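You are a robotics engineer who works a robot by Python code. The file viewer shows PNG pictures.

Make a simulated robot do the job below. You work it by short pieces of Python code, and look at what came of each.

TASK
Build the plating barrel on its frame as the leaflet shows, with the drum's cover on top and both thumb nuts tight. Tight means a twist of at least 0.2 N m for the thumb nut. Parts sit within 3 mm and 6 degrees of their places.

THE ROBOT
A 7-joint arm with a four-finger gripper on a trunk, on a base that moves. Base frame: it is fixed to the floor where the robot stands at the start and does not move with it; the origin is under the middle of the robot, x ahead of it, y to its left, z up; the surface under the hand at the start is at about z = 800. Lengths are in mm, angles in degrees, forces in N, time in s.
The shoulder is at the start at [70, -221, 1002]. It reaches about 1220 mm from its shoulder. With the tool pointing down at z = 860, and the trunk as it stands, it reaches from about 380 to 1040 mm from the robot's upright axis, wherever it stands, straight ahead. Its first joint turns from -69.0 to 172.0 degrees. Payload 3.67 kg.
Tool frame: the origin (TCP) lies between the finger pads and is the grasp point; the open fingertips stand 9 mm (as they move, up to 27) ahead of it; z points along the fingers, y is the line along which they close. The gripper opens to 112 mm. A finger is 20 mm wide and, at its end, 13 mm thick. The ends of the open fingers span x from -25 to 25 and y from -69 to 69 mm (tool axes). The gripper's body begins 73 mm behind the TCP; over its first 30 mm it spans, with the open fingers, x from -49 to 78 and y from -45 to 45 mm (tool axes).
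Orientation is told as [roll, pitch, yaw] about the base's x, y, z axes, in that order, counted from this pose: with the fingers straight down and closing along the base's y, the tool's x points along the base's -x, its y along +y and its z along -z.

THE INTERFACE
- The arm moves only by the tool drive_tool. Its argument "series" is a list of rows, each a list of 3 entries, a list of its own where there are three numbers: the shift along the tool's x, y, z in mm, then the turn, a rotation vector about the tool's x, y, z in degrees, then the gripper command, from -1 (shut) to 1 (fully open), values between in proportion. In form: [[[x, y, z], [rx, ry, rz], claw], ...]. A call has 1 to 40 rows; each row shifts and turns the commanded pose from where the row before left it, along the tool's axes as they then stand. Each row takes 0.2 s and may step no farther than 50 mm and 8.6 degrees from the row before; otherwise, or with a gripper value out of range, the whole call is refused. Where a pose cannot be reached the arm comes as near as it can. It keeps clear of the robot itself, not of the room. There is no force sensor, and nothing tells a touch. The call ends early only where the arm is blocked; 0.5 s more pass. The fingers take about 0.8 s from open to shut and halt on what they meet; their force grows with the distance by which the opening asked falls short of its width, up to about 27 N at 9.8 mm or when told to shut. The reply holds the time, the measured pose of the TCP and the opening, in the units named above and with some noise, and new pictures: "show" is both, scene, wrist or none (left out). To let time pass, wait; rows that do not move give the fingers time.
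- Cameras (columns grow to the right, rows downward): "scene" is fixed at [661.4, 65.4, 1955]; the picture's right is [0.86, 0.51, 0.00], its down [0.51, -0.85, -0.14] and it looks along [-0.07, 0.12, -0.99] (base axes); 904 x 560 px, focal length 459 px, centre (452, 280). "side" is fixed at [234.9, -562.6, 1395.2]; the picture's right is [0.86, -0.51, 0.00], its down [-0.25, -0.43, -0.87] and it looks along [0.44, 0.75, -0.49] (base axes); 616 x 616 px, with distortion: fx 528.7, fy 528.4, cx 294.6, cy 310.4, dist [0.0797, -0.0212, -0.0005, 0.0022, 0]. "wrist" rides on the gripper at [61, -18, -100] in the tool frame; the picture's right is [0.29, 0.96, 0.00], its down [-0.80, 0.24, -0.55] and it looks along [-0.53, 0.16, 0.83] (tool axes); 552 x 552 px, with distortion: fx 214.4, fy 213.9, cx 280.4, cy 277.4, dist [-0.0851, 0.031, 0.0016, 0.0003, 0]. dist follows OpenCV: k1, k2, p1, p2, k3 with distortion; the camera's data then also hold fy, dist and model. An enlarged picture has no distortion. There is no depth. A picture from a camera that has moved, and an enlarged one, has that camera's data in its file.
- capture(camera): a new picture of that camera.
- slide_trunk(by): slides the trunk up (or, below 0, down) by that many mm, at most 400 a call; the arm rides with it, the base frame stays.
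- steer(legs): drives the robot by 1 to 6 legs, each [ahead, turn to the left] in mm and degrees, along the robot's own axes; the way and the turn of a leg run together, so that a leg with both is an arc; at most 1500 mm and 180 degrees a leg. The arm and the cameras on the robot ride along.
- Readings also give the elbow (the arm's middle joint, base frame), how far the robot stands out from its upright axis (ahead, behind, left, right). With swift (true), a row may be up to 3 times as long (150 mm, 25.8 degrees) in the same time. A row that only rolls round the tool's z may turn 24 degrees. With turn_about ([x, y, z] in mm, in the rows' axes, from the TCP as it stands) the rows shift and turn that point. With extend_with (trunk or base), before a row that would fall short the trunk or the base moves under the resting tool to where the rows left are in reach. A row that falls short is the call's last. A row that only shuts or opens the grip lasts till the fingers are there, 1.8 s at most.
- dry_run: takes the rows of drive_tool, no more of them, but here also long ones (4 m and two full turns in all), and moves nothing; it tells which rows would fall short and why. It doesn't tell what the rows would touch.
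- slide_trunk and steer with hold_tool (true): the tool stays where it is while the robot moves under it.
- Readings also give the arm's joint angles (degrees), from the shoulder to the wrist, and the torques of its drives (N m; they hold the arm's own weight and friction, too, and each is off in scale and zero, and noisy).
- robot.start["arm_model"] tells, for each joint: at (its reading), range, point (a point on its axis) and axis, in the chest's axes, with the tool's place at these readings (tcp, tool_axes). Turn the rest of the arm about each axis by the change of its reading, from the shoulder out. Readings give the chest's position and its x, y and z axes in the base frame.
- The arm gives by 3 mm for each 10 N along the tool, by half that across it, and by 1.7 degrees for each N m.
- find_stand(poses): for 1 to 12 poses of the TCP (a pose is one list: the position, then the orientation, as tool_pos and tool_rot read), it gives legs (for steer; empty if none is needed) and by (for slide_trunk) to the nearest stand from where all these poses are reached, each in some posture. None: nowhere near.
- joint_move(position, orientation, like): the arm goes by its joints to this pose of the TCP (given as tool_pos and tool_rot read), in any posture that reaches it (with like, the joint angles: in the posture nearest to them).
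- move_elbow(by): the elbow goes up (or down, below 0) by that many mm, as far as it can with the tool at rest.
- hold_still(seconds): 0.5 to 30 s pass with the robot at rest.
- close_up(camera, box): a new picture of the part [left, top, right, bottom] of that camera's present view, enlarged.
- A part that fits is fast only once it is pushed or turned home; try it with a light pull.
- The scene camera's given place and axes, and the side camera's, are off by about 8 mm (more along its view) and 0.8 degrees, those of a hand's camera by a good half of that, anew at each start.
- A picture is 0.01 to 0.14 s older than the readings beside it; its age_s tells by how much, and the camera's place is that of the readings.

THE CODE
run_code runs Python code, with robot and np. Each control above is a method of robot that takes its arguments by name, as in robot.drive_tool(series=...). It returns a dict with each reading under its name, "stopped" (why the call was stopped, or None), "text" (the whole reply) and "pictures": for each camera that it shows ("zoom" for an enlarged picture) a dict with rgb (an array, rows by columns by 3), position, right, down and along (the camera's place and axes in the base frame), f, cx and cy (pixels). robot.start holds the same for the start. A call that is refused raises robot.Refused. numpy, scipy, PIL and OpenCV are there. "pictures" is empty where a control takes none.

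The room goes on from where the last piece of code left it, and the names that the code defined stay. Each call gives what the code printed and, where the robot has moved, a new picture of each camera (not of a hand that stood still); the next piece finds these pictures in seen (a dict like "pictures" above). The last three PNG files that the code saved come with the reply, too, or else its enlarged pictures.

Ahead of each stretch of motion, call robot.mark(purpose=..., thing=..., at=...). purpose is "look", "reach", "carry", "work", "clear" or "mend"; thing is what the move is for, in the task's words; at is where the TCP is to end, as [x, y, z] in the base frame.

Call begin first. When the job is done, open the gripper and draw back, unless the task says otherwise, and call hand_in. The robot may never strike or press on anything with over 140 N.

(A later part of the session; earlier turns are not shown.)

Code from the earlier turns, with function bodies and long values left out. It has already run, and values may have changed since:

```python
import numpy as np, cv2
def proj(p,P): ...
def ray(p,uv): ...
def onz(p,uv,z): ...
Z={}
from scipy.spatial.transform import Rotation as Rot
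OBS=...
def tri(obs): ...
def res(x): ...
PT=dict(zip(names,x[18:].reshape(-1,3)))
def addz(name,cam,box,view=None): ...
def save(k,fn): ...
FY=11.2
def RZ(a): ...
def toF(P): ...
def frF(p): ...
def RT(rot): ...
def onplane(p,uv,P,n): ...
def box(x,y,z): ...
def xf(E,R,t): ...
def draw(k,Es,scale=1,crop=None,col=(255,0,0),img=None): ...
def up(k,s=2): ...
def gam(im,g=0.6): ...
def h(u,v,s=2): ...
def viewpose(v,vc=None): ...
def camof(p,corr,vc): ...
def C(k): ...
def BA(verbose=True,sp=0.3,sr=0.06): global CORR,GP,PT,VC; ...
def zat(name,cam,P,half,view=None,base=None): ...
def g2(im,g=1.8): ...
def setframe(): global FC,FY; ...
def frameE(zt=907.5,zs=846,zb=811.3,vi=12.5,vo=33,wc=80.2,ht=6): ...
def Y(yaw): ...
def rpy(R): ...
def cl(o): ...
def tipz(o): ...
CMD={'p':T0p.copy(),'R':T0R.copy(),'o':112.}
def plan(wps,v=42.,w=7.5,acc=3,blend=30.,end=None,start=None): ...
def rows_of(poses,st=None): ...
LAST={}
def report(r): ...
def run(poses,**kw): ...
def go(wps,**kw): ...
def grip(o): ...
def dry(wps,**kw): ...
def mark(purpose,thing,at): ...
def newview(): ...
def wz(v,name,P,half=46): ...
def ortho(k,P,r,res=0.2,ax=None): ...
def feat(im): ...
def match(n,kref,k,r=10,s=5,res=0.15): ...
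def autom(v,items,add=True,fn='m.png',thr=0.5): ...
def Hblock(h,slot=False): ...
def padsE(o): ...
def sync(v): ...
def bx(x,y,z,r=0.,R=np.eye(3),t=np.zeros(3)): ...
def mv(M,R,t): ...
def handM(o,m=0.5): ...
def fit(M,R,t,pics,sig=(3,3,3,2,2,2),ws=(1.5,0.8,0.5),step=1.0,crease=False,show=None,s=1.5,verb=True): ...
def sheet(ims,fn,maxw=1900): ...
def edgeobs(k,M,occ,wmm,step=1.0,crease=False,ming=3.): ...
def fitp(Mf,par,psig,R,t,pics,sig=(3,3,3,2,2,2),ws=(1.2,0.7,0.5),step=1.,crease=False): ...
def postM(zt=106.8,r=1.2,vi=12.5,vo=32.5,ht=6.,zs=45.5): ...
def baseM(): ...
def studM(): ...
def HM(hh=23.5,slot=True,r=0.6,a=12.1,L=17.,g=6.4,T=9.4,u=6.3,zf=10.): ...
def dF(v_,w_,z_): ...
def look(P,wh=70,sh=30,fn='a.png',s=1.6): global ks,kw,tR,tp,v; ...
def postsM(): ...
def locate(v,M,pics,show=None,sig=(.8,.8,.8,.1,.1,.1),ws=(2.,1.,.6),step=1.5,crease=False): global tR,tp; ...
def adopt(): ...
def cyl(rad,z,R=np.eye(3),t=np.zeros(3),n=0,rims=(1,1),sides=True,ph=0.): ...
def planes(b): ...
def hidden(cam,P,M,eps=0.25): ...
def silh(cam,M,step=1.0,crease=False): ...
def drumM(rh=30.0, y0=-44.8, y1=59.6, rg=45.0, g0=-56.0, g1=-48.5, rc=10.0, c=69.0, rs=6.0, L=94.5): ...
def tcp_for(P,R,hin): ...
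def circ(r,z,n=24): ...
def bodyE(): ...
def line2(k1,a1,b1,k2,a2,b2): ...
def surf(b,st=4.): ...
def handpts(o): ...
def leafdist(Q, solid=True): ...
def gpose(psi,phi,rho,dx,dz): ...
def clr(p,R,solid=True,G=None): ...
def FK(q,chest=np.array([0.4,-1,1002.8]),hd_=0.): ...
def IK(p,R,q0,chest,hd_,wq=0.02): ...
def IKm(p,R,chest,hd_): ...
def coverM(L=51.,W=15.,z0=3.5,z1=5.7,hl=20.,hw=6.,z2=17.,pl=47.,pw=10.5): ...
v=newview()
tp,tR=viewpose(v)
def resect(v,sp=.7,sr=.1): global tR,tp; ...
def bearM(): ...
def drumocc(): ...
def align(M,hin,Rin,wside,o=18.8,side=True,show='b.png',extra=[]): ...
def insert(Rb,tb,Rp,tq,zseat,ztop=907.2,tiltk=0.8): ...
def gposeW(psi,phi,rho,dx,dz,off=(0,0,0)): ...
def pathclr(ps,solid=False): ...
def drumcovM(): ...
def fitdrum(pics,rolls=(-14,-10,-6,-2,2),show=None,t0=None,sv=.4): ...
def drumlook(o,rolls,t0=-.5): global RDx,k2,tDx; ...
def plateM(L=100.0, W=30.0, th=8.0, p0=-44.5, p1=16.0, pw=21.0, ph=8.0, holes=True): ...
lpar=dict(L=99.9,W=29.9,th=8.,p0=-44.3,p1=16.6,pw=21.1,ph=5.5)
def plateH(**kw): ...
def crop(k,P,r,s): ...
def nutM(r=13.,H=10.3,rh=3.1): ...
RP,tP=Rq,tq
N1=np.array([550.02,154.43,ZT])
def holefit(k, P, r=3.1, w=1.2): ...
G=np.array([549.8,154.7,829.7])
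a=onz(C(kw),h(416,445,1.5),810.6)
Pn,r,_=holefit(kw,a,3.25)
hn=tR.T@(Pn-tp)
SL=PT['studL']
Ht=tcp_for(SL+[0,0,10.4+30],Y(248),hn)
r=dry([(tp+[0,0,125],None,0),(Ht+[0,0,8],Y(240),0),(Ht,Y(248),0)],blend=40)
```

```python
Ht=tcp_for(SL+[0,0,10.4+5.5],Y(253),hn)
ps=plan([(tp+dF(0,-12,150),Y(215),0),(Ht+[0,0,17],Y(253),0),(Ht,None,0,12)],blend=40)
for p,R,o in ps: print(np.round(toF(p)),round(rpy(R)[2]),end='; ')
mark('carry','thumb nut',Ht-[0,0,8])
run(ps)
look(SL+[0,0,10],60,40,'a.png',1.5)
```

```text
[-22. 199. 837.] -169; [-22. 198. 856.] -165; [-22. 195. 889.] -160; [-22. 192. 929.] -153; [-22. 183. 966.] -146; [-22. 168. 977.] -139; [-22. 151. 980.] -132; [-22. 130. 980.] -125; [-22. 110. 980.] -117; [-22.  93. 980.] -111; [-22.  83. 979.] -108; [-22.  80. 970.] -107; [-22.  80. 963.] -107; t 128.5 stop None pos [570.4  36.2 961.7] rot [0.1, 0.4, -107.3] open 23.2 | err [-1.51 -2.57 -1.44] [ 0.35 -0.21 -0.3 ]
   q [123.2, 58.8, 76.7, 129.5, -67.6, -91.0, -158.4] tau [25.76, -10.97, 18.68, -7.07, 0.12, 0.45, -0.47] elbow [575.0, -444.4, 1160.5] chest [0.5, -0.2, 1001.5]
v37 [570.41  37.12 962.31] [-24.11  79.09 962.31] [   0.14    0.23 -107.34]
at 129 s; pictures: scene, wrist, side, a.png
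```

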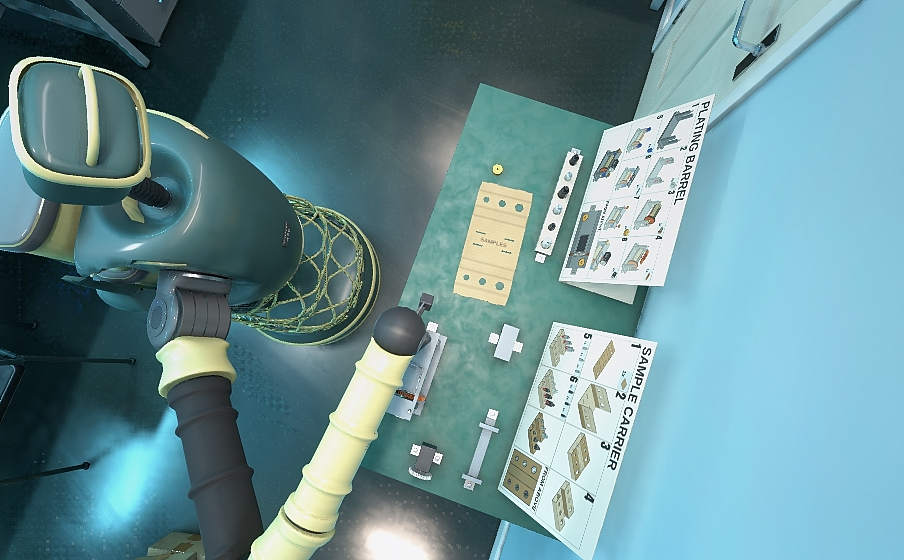

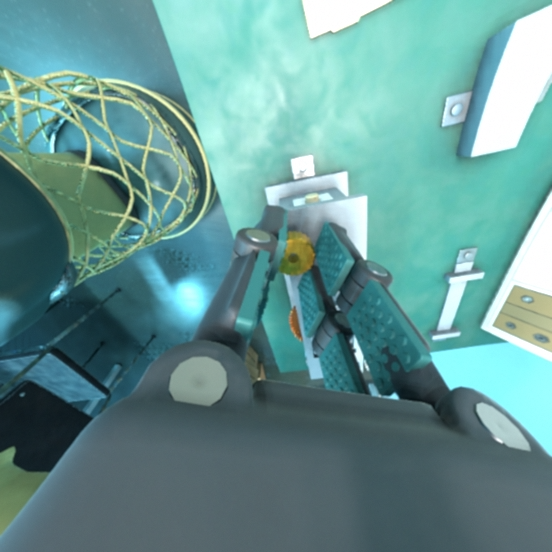

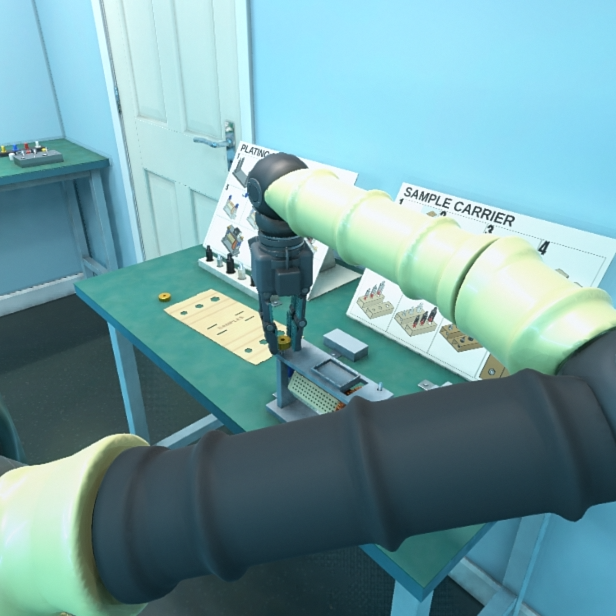

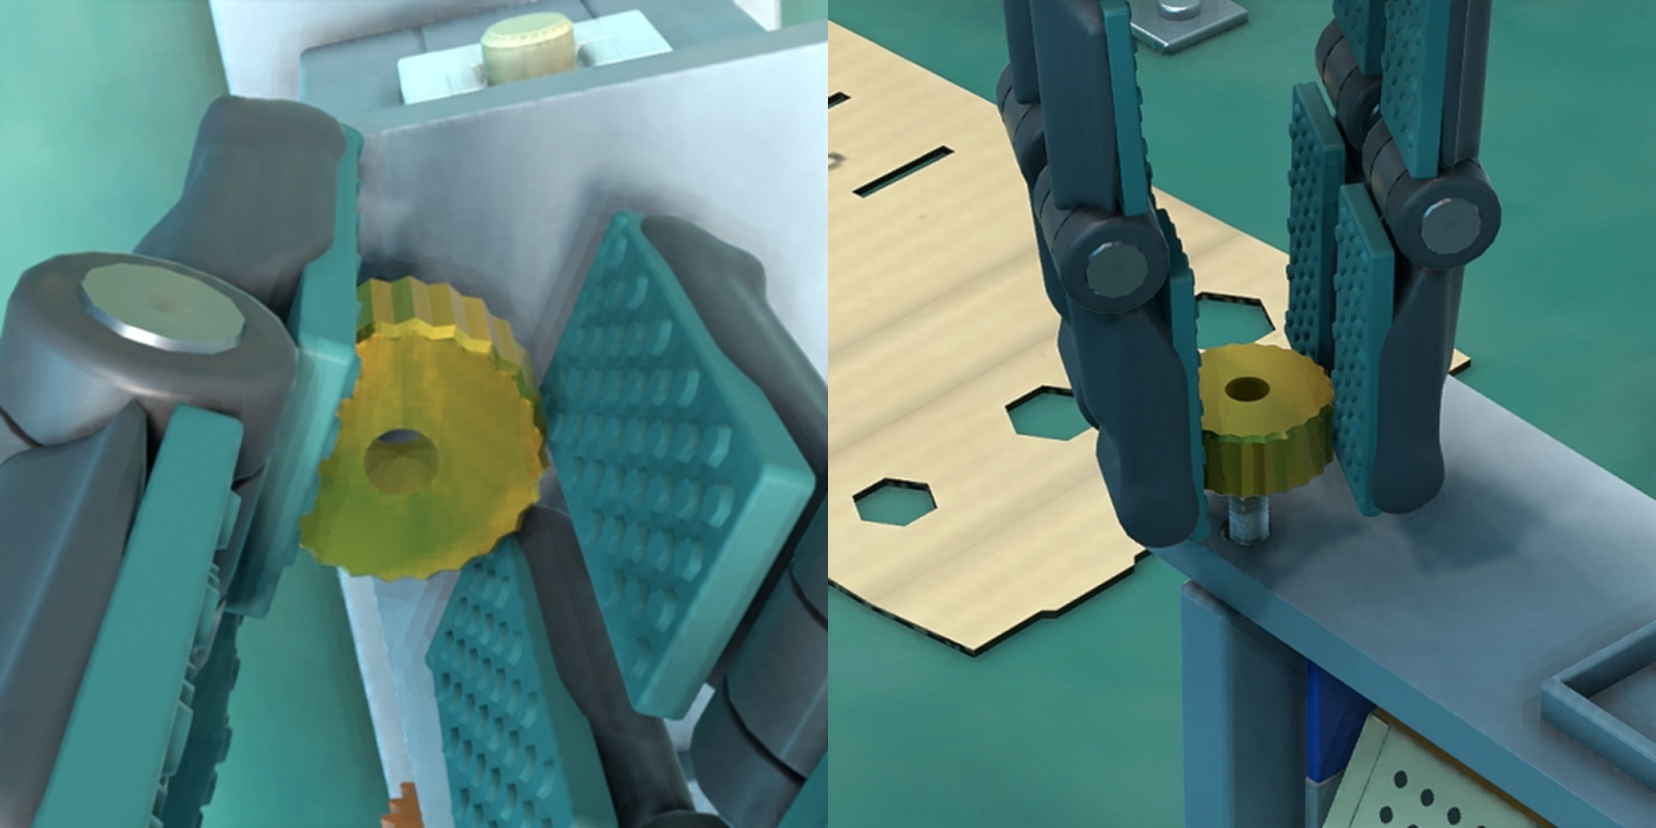

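```python
zat('d_topR','side',PT['studR'],46); zat('s_topR','scene',frF([0,-60,915]),47)
occH=mv(handM(23.2,1.5),tR,tp); arm=[bx((-60,110),(-70,70),(-400,-73),0,tR,tp)]; nocc=[cyl(14,(-12,1),np.eye(3),tp+tR@hn)]
RP,tP=fit(plateM(**lpar),RP,tP,[(ks,occH+nocc),('d_topR',occH+[bx((-200,200),(-200,200),(0,1),0,np.eye(3),np.array([0,0,0.]))]),('s_topR',arm)],sig=(.7,.7,.3,.1,.2,.3),ws=(1.2,.6),crease=True,show='b.png',s=1)
print('plate',toF(tP),Rot.from_matrix(RZ(FY).T@RP).as_rotvec(degrees=True))
print(list(OBS['tabD']),list(OBS['card2']))
autom(v,[('card2','v12_card2',9),('tabL','w_mid',8),('tabD',list(OBS['tabD'])[1],8)])
resect(v)
k2=wz(v,'base',frF([0,100,850]),70)
locate(v,mv(plateM(**lpar),RP,tP)+baseM(),[(k2,occH+nocc+postsM())],show='a.png',sig=(.4,.4,.4,.05,.05,.05),ws=(1,.6))
a=onz(C(kw),h(401,461,1.5),(tp+tR@hn)[2]); Pw,r,_=holefit(kw,a,3.25,.6); print('wrist',Pw,r,_)
a=onz(C(ks),h(1247-828,388,1.5*552/616),(tp+tR@hn)[2]); Ps,r,_=holefit(ks,a,3.25,.8); print('side',Ps,r,_)
Pn=tri({kw:proj(C(kw),Pw)[0],ks:proj(C(ks),Ps)[0]}); print('nut top',Pn,'in hand',tR.T@(Pn-tp),'vs stud',Pn-SL)
```

```text
fit d [-0.57 -0.38  0.58 -0.05  0.08 -0.09] sd [0.03 0.03 0.04 0.04 0.05 0.03] n [163, 226, 297] mad 0.07
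plate [ -0.84   0.42 908.1 ] [ 0.12 -0.1   0.16]
['s_frame', 'd_frame', 'd_drum', 's_drum', 'w_mid', 'w_frame'] ['s_blue', 'w_mid', 'v1_card2', 'v2_card2', 'v3_card2', 'v12_card2', 'v22_card2', 'v35_card2', 'v36_card2']
card2 0.94 [-0.45  0.44]
tabL 0.84 [-0.39  0.7 ]
tabD 0.6 [-0.32  0.34]
resect [ 0.45 -0.16 -0.35 -0.02  0.02 -0.05] [570.86  36.97 961.95] [   0.13    0.21 -107.39] true-cmd [-1.05 -1.8  -1.19]
fit d [-0.04  0.    0.56 -0.02  0.11 -0.  ] sd [0.12 0.08 0.23 0.03 0.04 0.04] n [154] mad 0.11
tool [570.89  36.97 961.4 ] [-23.66  78.85 961.4 ] [   0.22    0.26 -107.39] true-cmd [-1.01 -1.81 -1.74]
wrist [570.82  36.58 941.75] 3.351446715313444 0.0359510371611067
side [571.5   37.77 941.75] 3.3240629083421696 0.04439143743532181
nut top [570.88  36.89 942.42] in hand [-0.16 -0.06 18.98] vs stud [-0.86 -1.4  14.82]
at 129 s; pictures: b.png, m.png, a.png
```

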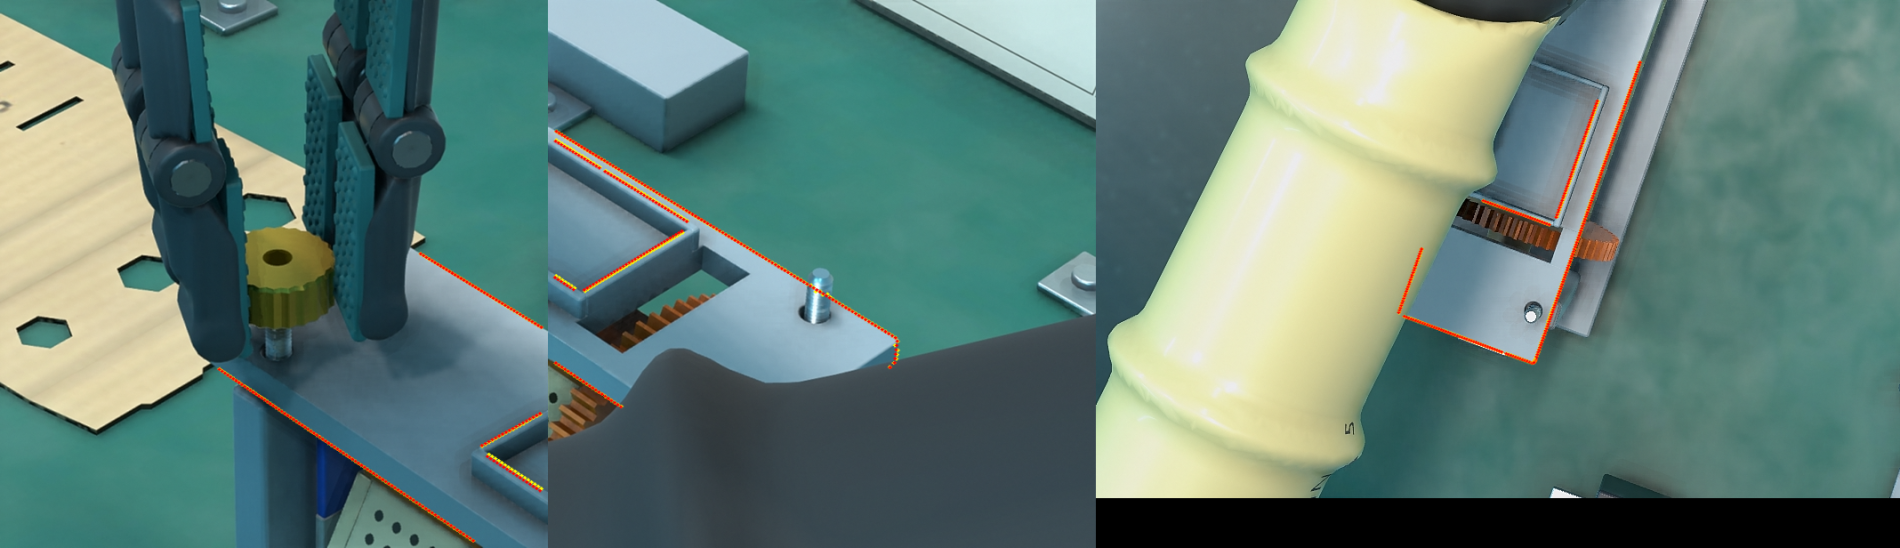

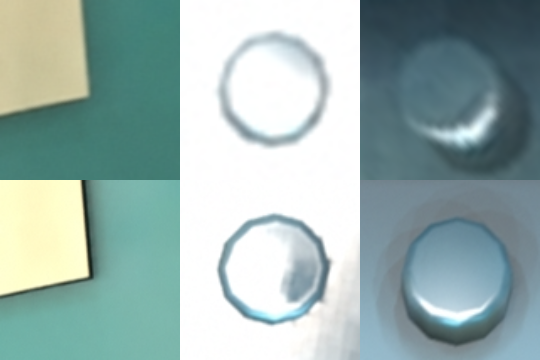

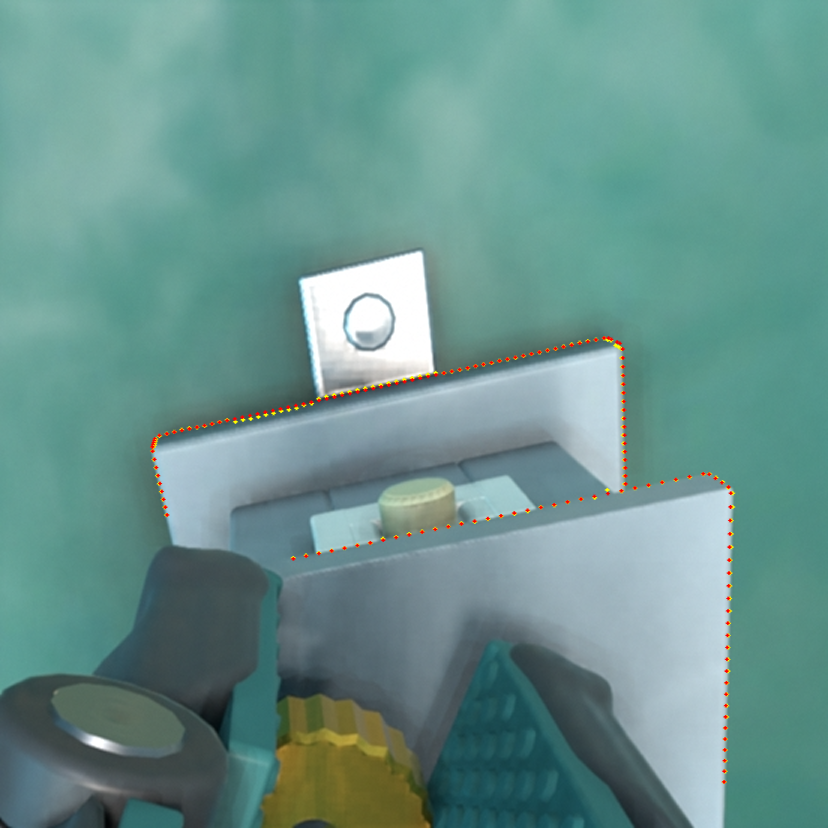

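```python
RP=RZ(FY+.2); tP=frF([-0.3,0.6,907.4])
resect(v); adopt()
Pn=np.array([570.88,36.93,942.35]); hn=tR.T@(Pn-tp); print(hn)
Rn=Y(252.6)
at=lambda z,R=None: tcp_for([SL[0],SL[1],z+10.4],Rn if R is None else R,hn)   # z: nut's underside
tau0=np.array(LAST['joint torques'])
go([(at(929.5),Rn,None,3),(at(925.6),None,None,3)],blend=.5,w=3)
print('dtau',np.array(LAST['joint torques'])-tau0)
def nutsee(S,zg):
    look(S+[0,0,5],46,40,'a.png',1.5)
    Pw,r,m=holefit(kw,tp+tR@hn,3.3,.8); hw=tR.T@(Pw-tp); print('wrist: in hand (at same depth)',hw,r,m)
    Ps,r,m=holefit(ks,[S[0],S[1],zg],3.3,1.); 
    d=ray(C(ks),proj(C(ks),Ps)[0]); c=C(ks)['position']; t=((S[:2]-c[:2])@d[:2])/(d[:2]@d[:2]); Q=c+t*d
    print('side: top z if on axis %.2f'%Q[2],'lateral',Q[:2]-S[:2],r,m); return Q
nutsee(SL,936)
```

```text
resect [ 0.45 -0.16 -0.35 -0.02  0.02 -0.05] [570.86  36.97 961.95] [   0.13    0.21 -107.39] true-cmd [-1.05 -1.8  -1.19]
[-0.1  -0.01 19.6 ]
t 129.4 stop None pos [571.9  36.3 954.7] rot [-0.3, 0.1, -106.8] open 23.2 | err [ 0.11 -2.08 -0.9 ] [0.18 0.26 0.6 ]
   q [122.7, 58.6, 76.2, 129.3, -67.8, -90.6, -159.0] tau [25.37, -11.77, 18.43, -7.06, 0.13, 0.43, -0.48] elbow [569.7, -442.5, 1157.7] chest [0.4, -0.2, 1001.5]
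dtau [-0.39 -0.8  -0.25  0.01  0.01 -0.02 -0.01]
v38 [572.25  37.3  955.91] [-22.27  78.93 955.91] [  -0.17   -0.06 -106.79]
wrist: in hand (at same depth) [-0.48 -0.01 19.6 ] 3.392086528947277 0.034829927467181054
side: top z if on axis 936.19 lateral [ 0.61 -0.35] 3.3241146248221725 0.05019727249017136
at 129 s; pictures: scene, wrist, side, a.png
```

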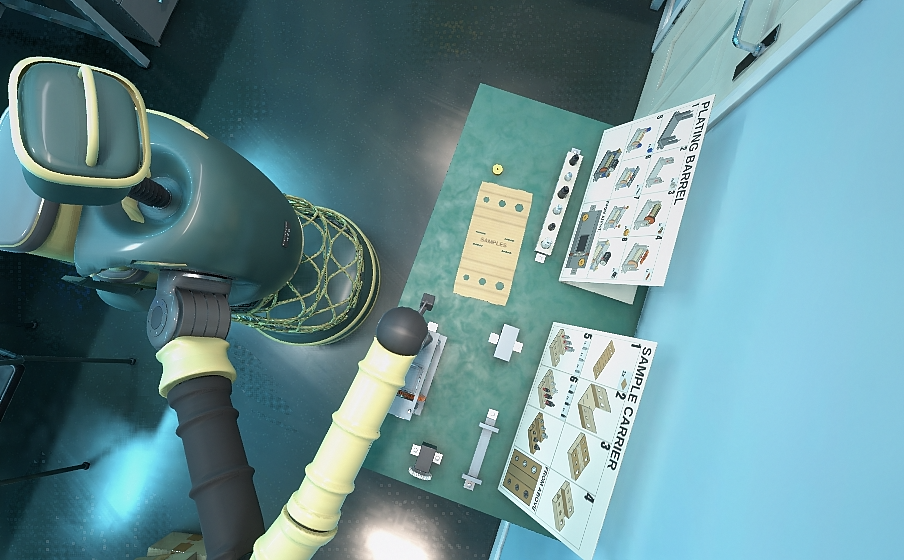

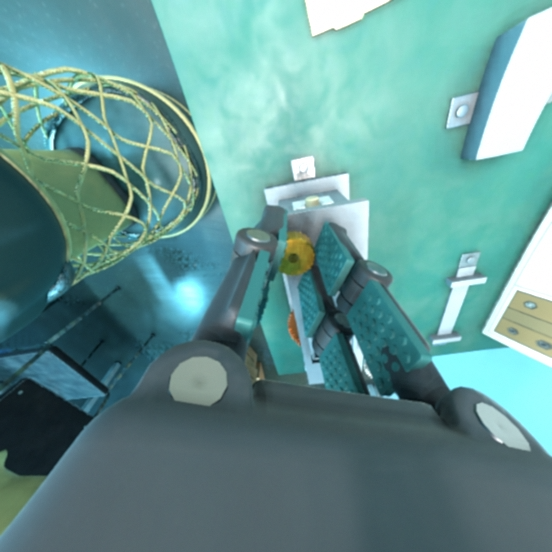

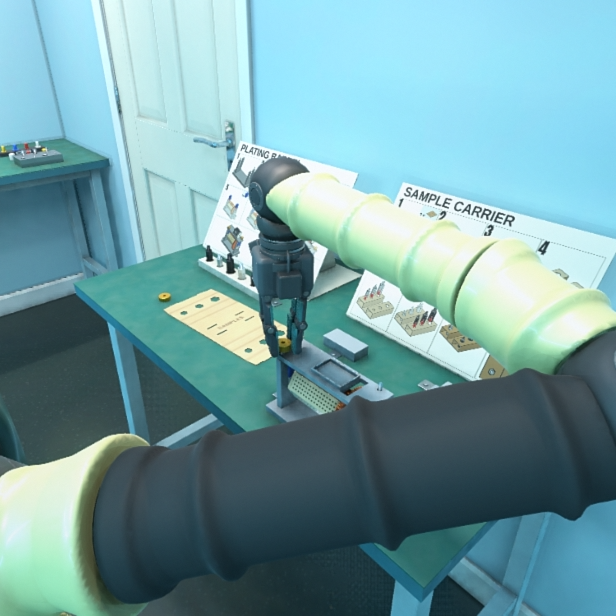

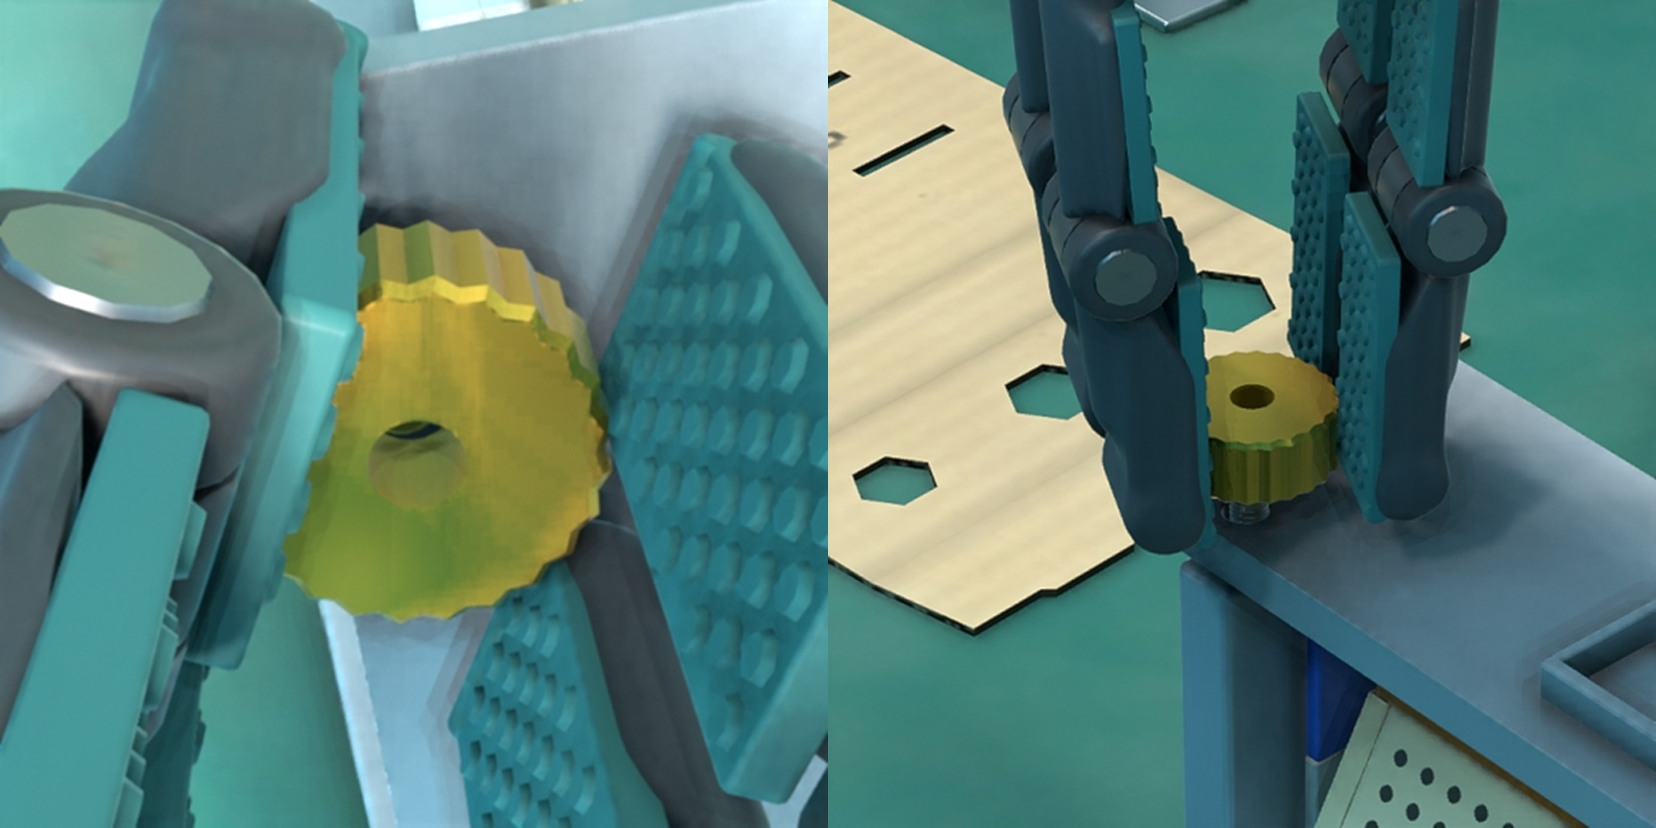

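```python
def handortho(k,vw,z=19.6,r=20,res=.08):
    p,R=viewpose(vw); g=np.arange(-r,r,res); X,Yy=np.meshgrid(g,g,indexing='ij')
    P=p+np.c_[-X.ravel(),Yy.ravel(),np.full(X.size,z)]@R.T; uv=proj(C(k),P).reshape(*X.shape,2).astype(np.float32)
    im=cv2.remap(Z[k]['rgb'],uv[...,0],uv[...,1],cv2.INTER_CUBIC); c=len(g)//2
    for rr in (3.25,12.4): cv2.circle(im,(c,c),int(rr/res),(255,0,0),1,cv2.LINE_AA)
    return im
sheet([handortho(f'v{i}_hand',f'v{i}') for i in (36,37,38)],'a.png')
autom(v,[('card2','v37_card2',9),('tabL','v37_tabL',8),('tabD','v37_tabD',8)]); resect(v)
k2=wz(v,'base',frF([0,100,850]),70); occH=mv(handM(23.2,1.5),tR,tp); nocc=[cyl(14,(-12,1),np.eye(3),tp+tR@hn)]
locate(v,mv(plateM(**lpar),RP,tP)+baseM(),[(k2,occH+nocc+postsM())],sig=(.4,.4,.4,.05,.05,.05),ws=(1,.6)); print(tp+tR@hn-SL)
```

```text
card2 0.99 [0.56 0.32]
tabL 0.91 [0.69 0.15]
tabD 0.99 [ 0.42 -0.03]
resect [ 0.19  0.6  -0.31  0.03  0.04 -0.07] [572.43  37.9  955.61] [  -0.22   -0.05 -106.86] true-cmd [ 0.65 -0.48  0.  ]
fit d [-0.09 -0.58  0.49  0.05  0.08 -0.  ] sd [0.11 0.08 0.2  0.04 0.04 0.05] n [151] mad 0.13
tool [572.52  38.48 955.11] [-21.78  80.04 955.11] [  -0.13   -0.07 -106.86] true-cmd [ 0.74  0.1  -0.49]
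[0.69 0.09 7.92]
at 129 s; pictures: a.png, m.png
```

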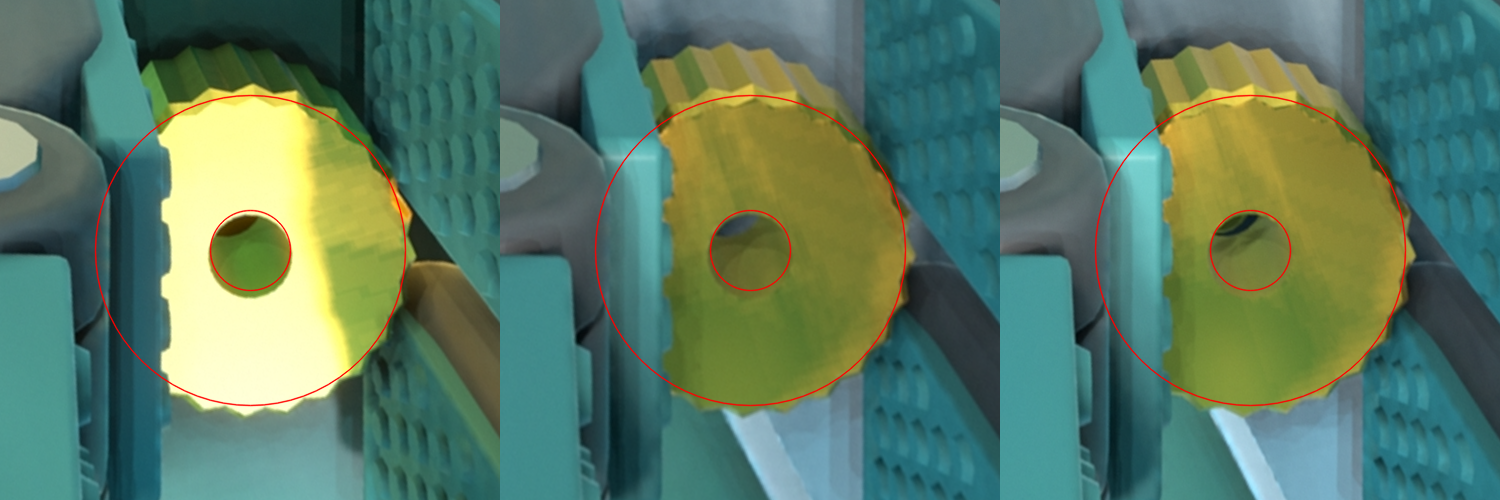

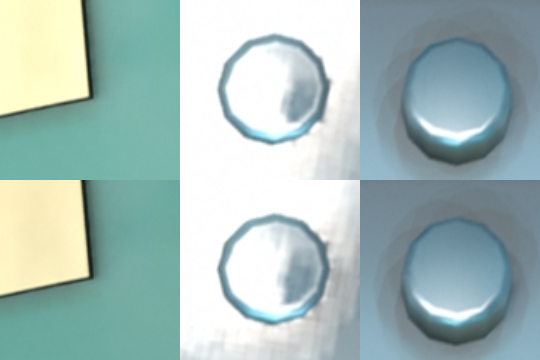

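```python
resect(v); adopt()
hn=np.array([-0.2,0,19.6])
def sidez(S,zg):
    zat('d_n','side',S+[0,0,5],40)
    best=None
    for dz in (-1.5,0,1.5):
        Ps,r,m=holefit('d_n',[S[0],S[1],zg+dz],3.3,.8)
        if abs(r-3.3)<.3 and (best is None or m<best[2]): best=(Ps,r,m)
    if best is None: print('no hole seen'); return None
    Ps,r,m=best; d=ray(C('d_n'),proj(C('d_n'),Ps)[0]); c=C('d_n')['position']; t=((S[:2]-c[:2])@d[:2])/(d[:2]@d[:2]); Q=c+t*d
    print('side: top z if on axis %.2f'%Q[2],'lateral',Q[:2]-S[:2],round(r,2),round(m,3)); return Q
zb=925.7; zt=936.19
for i in range(3):
    zb-=2.8; tau0=np.array(LAST['joint torques'])
    go([(at(zb),Rn,None,3)],w=3); dt=np.array(LAST['joint torques'])-tau0; print('dtau',dt)
    Q=sidez(SL,zb+10.4+.5)
    if Q is None or zt-Q[2]<1.9 or dt[0]<-2: break
    zt=Q[2]
nutsee(SL,zb+10.9)
```

```text
resect [ 0.19  0.6  -0.31  0.03  0.04 -0.07] [572.43  37.9  955.61] [  -0.22   -0.05 -106.86] true-cmd [ 0.65 -0.48  0.  ]
t 130.2 stop None pos [570.2  38.7 952.9] rot [-0.2, 0.0, -107.2] open 23.2 | err [-1.61  0.22 -0.  ] [0.06 0.19 0.2 ]
   q [122.6, 58.5, 76.0, 129.5, -68.0, -90.4, -158.3] tau [24.85, -12.06, 18.13, -7.05, 0.15, 0.66, -0.48] elbow [573.5, -444.0, 1157.9] chest [0.4, -0.3, 1001.5]
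dtau [-0.52 -0.29 -0.3   0.01  0.02  0.23  0.  ]
side: top z if on axis 933.76 lateral [-0.45  0.25] 3.29 0.038
t 131.1 stop None pos [569.9  37.6 949.3] rot [-0.1, 0.2, -107.8] open 23.2 | err [-1.91 -0.88 -0.8 ] [ 0.22  0.03 -0.4 ]
   q [122.6, 58.6, 75.8, 129.7, -68.5, -90.1, -157.8] tau [24.8, -12.43, 18.14, -6.83, 0.21, 1.31, -0.5] elbow [571.6, -448.0, 1157.4] chest [0.3, -0.4, 1001.6]
dtau [-0.05 -0.37  0.01  0.22  0.06  0.65 -0.02]
side: top z if on axis 930.58 lateral [ 0.01 -0.  ] 3.34 0.041
t 131.6 stop None pos [570.   37.6 949.3] rot [-0.1, 0.1, -107.7] open 23.2 | err [-1.81 -0.88  2.  ] [ 0.13  0.07 -0.3 ]
   q [122.6, 58.6, 75.7, 129.7, -68.5, -90.2, -157.9] tau [22.07, -11.78, 15.96, -5.55, 0.26, 1.21, -0.58] elbow [571.6, -448.0, 1157.4] chest [0.2, -0.4, 1001.6]
dtau [-2.73  0.65 -2.18  1.28  0.05 -0.1  -0.08]
side: top z if on axis 930.57 lateral [ 0.01 -0.01] 3.34 0.06
v39 [571.15  38.64 950.43] [-23.1   80.44 950.43] [   0.01    0.07 -107.75]
wrist: in hand (at same depth) [-0.11 -0.22 19.6 ] 3.021531685620873 0.12739591649810778
side: top z if on axis 926.75 lateral [ 0.22 -0.12] 3.0303604893551626 0.25642216080286273
at 132 s; pictures: scene, wrist, side, a.png
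```

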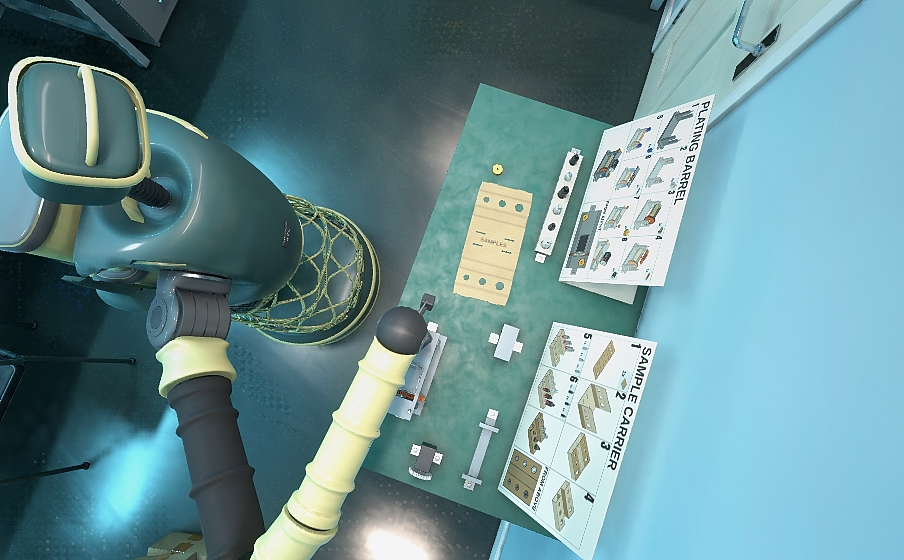

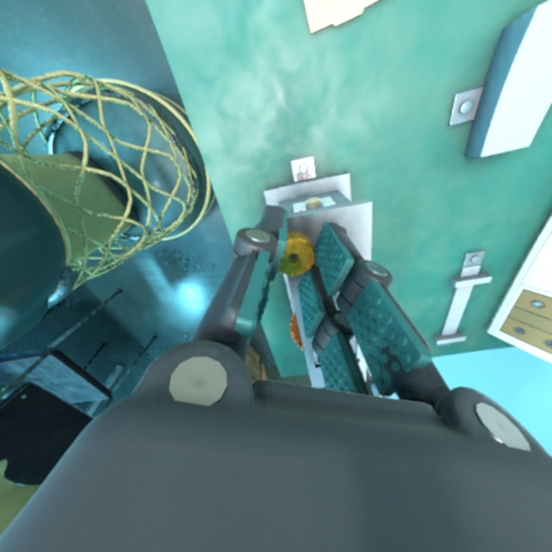

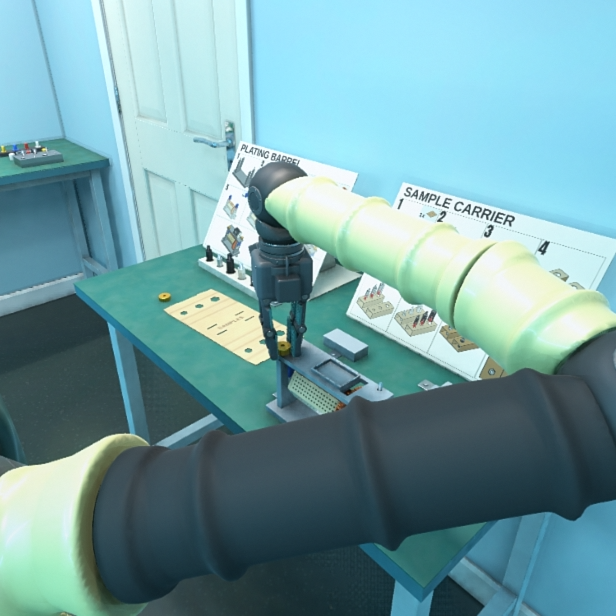

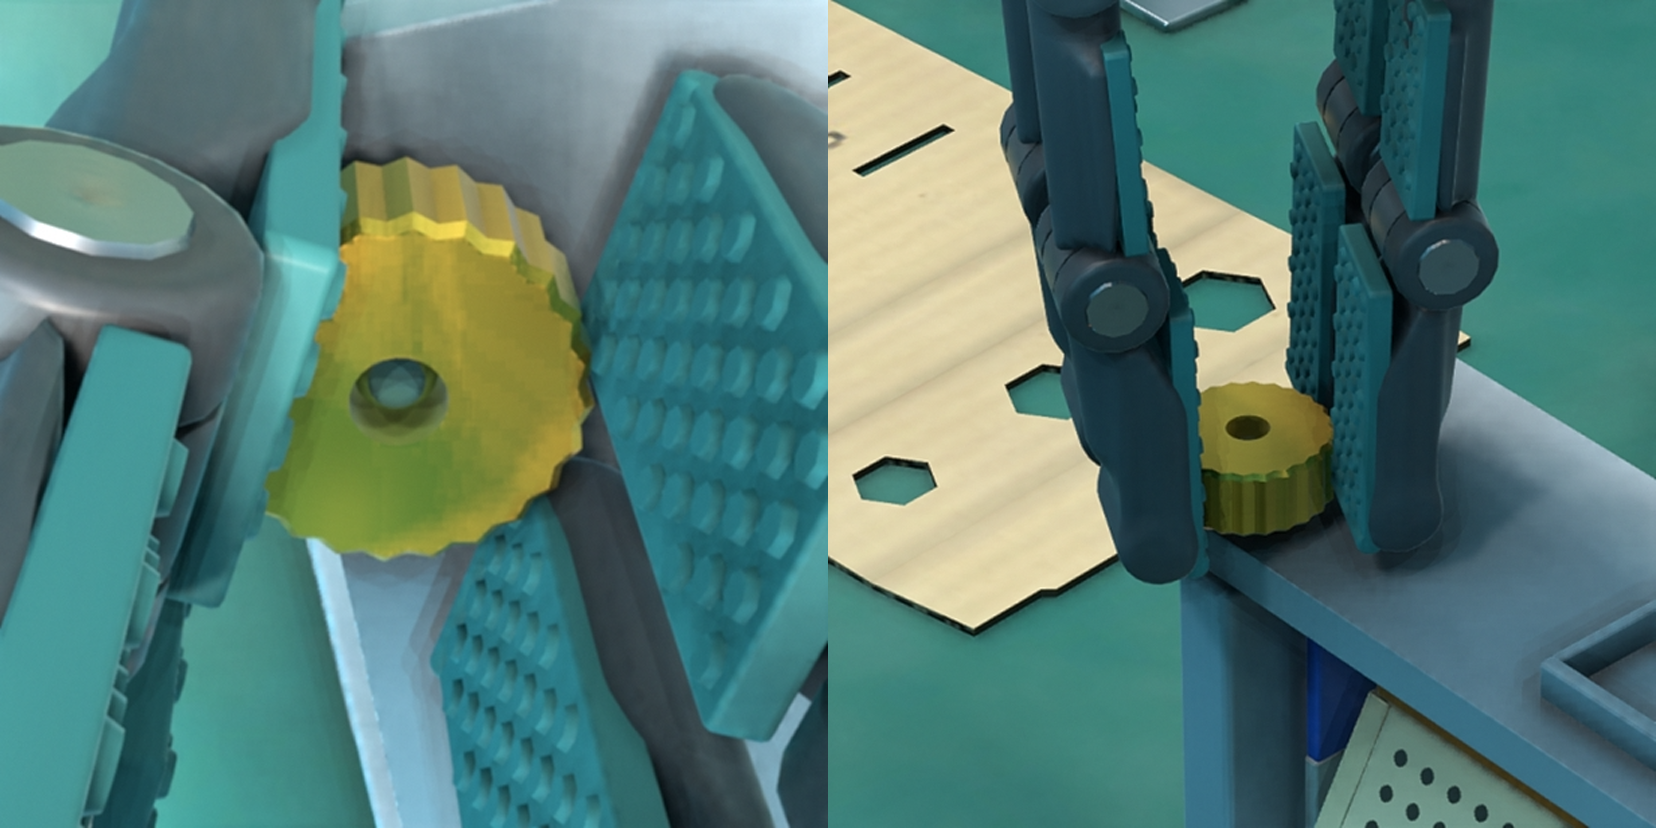

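```python
def rollrows(deg,o,top=22.,acc=8.):
    n=1
    while True:
        pr=np.minimum(np.minimum(np.arange(1,n+1),np.arange(n,0,-1))*acc,top)
        if pr.sum()>=abs(deg): break
        n+=1
    a=np.cumsum(pr/pr.sum()*deg)
    return [(CMD['p'].copy(),CMD['R']@Rot.from_rotvec([0,0,x],degrees=True).as_matrix(),o) for x in a]
mark('work','thumb nut',CMD['p'])
run(rollrows(180,0,top=20))
Q=sidez(SL,928.5)
look(SL,46,40,'a.png',1.5)
```

```text
t 134.2 stop None pos [570.9  37.1 949. ] rot [-0.1, 0.1, 72.6] open 23.2 | err [-0.91 -1.38  1.7 ] [-0.13 -0.07  0.  ]
   q [137.7, 54.9, 57.9, 129.7, -64.6, -81.4, 18.0] tau [21.65, -15.73, 15.78, -6.81, 0.22, 1.02, -0.56] elbow [545.6, -442.2, 1230.5] chest [0.1, -0.3, 1001.7]
side: top z if on axis 930.10 lateral [-0.  0.] 3.3 0.04
v40 [571.37  38.82 949.69] [-22.85  80.58 949.69] [-0.04 -0.1  72.65]
at 134 s; pictures: scene, wrist, side, a.png
```

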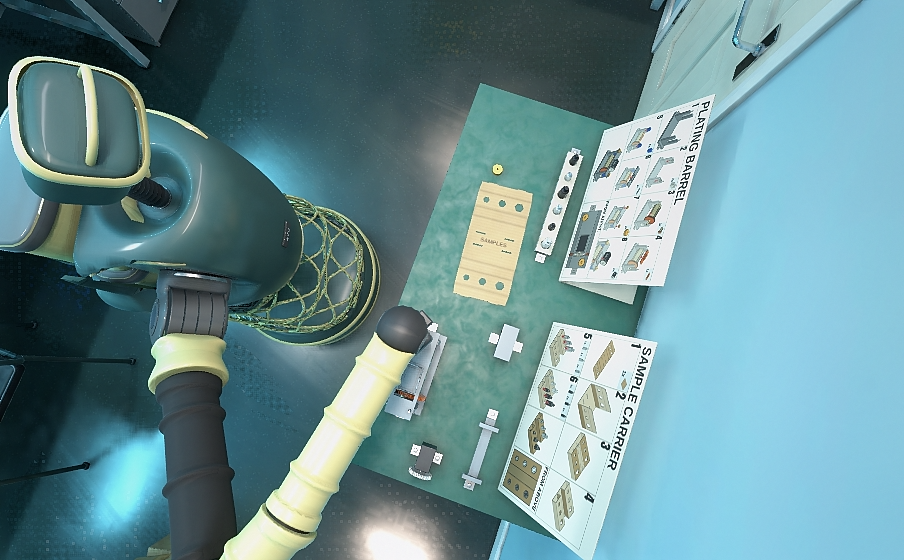

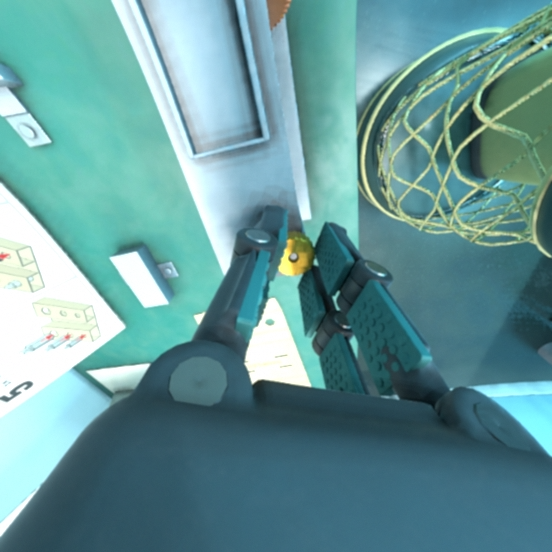

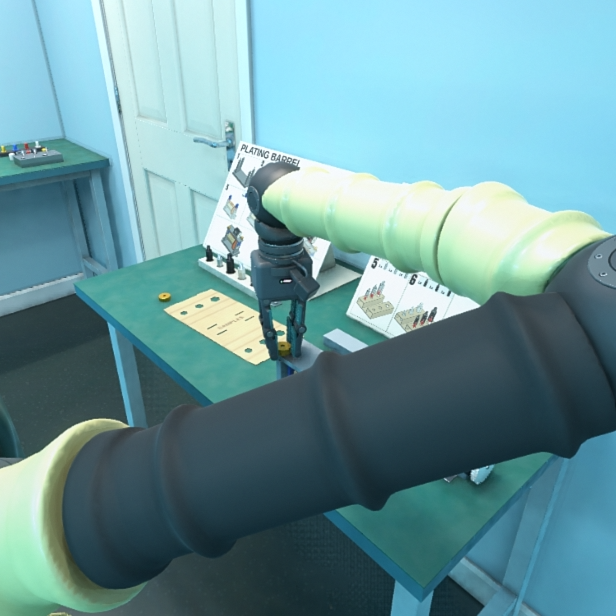

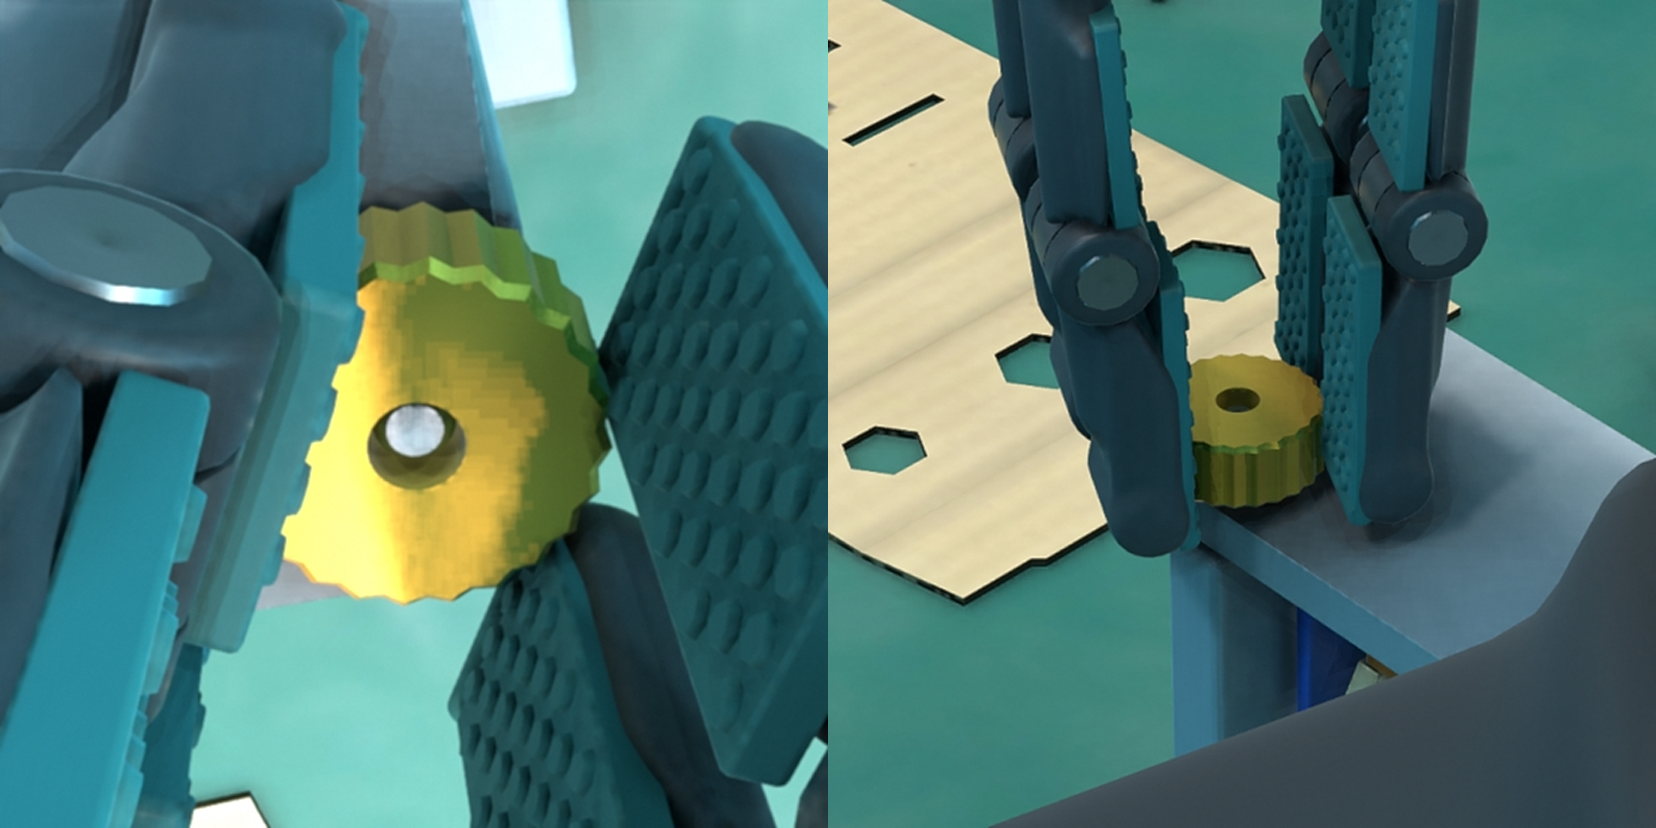

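```python
def q7(): return LAST['joint angles'][6]
def t7(): return LAST['joint torques'][6]
def regrip(back,dz=0.,o=36,shift=np.zeros(3)):
    p=CMD['p'].copy(); ps=[(p,CMD['R'].copy(),o)]
    ps+=rollrows(-back,o,top=23.9,acc=12)
    Rl=ps[-1][1]
    if dz or np.any(shift): p=p+[0,0,dz]+shift; ps.append((p,Rl,28))
    ps.append((p,Rl,0))
    run(ps)
run(rollrows(146,0,top=23.9,acc=12))
for i in range(3):
    regrip(q7()+163,-0.6)
    run(rollrows(328,0,top=23.9,acc=12))
    if abs(t7()+.52)>.15: break
look(SL,46,40,'a.png',1.5)
```

```text
t 136.1 stop None pos [571.   37.  948.6] rot [0.1, 0.0, -73.4] open 23.2 | err [-0.81 -1.48  1.3 ] [ 0.03 -0.1   0.  ]
   q [153.4, 45.8, 38.1, 129.7, -57.0, -68.7, 156.7] tau [19.78, -16.37, 14.54, -7.97, 0.28, 1.05, -0.64] elbow [486.9, -408.7, 1329.0] chest [0.2, -0.3, 1001.5]
t 140.8 stop None pos [572.1  37.  945.9] rot [0.0, 0.2, -114.1] open 23.2 | err [ 0.29 -1.48 -0.8 ] [ 0.18 -0.08 -0.4 ]
   q [122.6, 58.5, 75.4, 129.8, -68.6, -89.9, -151.6] tau [24.96, -12.59, 18.43, -6.28, 0.52, 1.41, -0.51] elbow [574.7, -446.5, 1154.0] chest [-0.2, -0.4, 1000.3]
t 144.3 stop None pos [572.   36.3 944.8] rot [0.0, 0.1, -82.2] open 23.2 | err [ 0.19 -2.18 -1.9 ] [ 0.1   0.01 -0.5 ]
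   q [153.9, 45.2, 37.0, 129.9, -56.9, -67.6, 165.2] tau [22.67, -16.36, 16.35, -10.3, 0.18, 0.57, -0.56] elbow [486.7, -403.7, 1334.5] chest [0.2, -0.2, 1002.6]
t 149.0 stop None pos [571.9  37.9 944.6] rot [0.1, 0.4, -113.5] open 24.7 | err [ 0.09 -0.58 -1.5 ] [ 0.33 -0.25 -0.  ]
   q [122.7, 58.5, 75.4, 129.9, -69.0, -89.7, -151.9] tau [24.61, -11.27, 18.0, -4.85, 0.86, 0.58, -0.51] elbow [574.8, -443.2, 1155.9] chest [0.8, -0.6, 1000.5]
t 152.6 stop None pos [570.7  38.4 945.7] rot [0.1, 0.2, -81.9] open 24.7 | err [-1.11 -0.08 -0.4 ] [ 0.21 -0.07 -0.4 ]
   q [153.3, 45.8, 37.9, 129.9, -57.2, -68.1, 165.3] tau [23.1, -15.34, 15.65, -8.67, 0.35, -0.61, -0.48] elbow [488.5, -407.7, 1325.0] chest [0.7, -0.4, 1000.9]
t 157.4 stop None pos [572.2  37.5 944.6] rot [-0.1, 0.2, -113.3] open 23.4 | err [ 0.39 -0.98 -0.9 ] [ 0.22  0.01 -0.1 ]
   q [122.0, 58.7, 75.7, 130.0, -69.0, -89.7, -152.1] tau [25.05, -12.26, 17.95, -6.47, 0.29, 0.85, -0.48] elbow [573.6, -443.7, 1152.8] chest [1.7, -0.3, 1002.9]
t 160.8 stop None pos [572.4  37.2 943.8] rot [0.0, 0.0, -81.4] open 23.4 | err [ 0.59 -1.28 -1.7 ] [-0.   0.  -0.2]
   q [152.8, 46.0, 38.2, 129.9, -57.7, -68.4, 165.0] tau [22.84, -15.72, 16.92, -9.84, 0.54, 0.89, -0.61] elbow [490.0, -410.9, 1324.4] chest [0.8, -0.5, 1000.8]
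v41 [571.46  38.05 945.26] [-22.9   79.81 945.26] [  0.07  -0.13 -81.32]
at 161 s; pictures: scene, wrist, side, a.png
```

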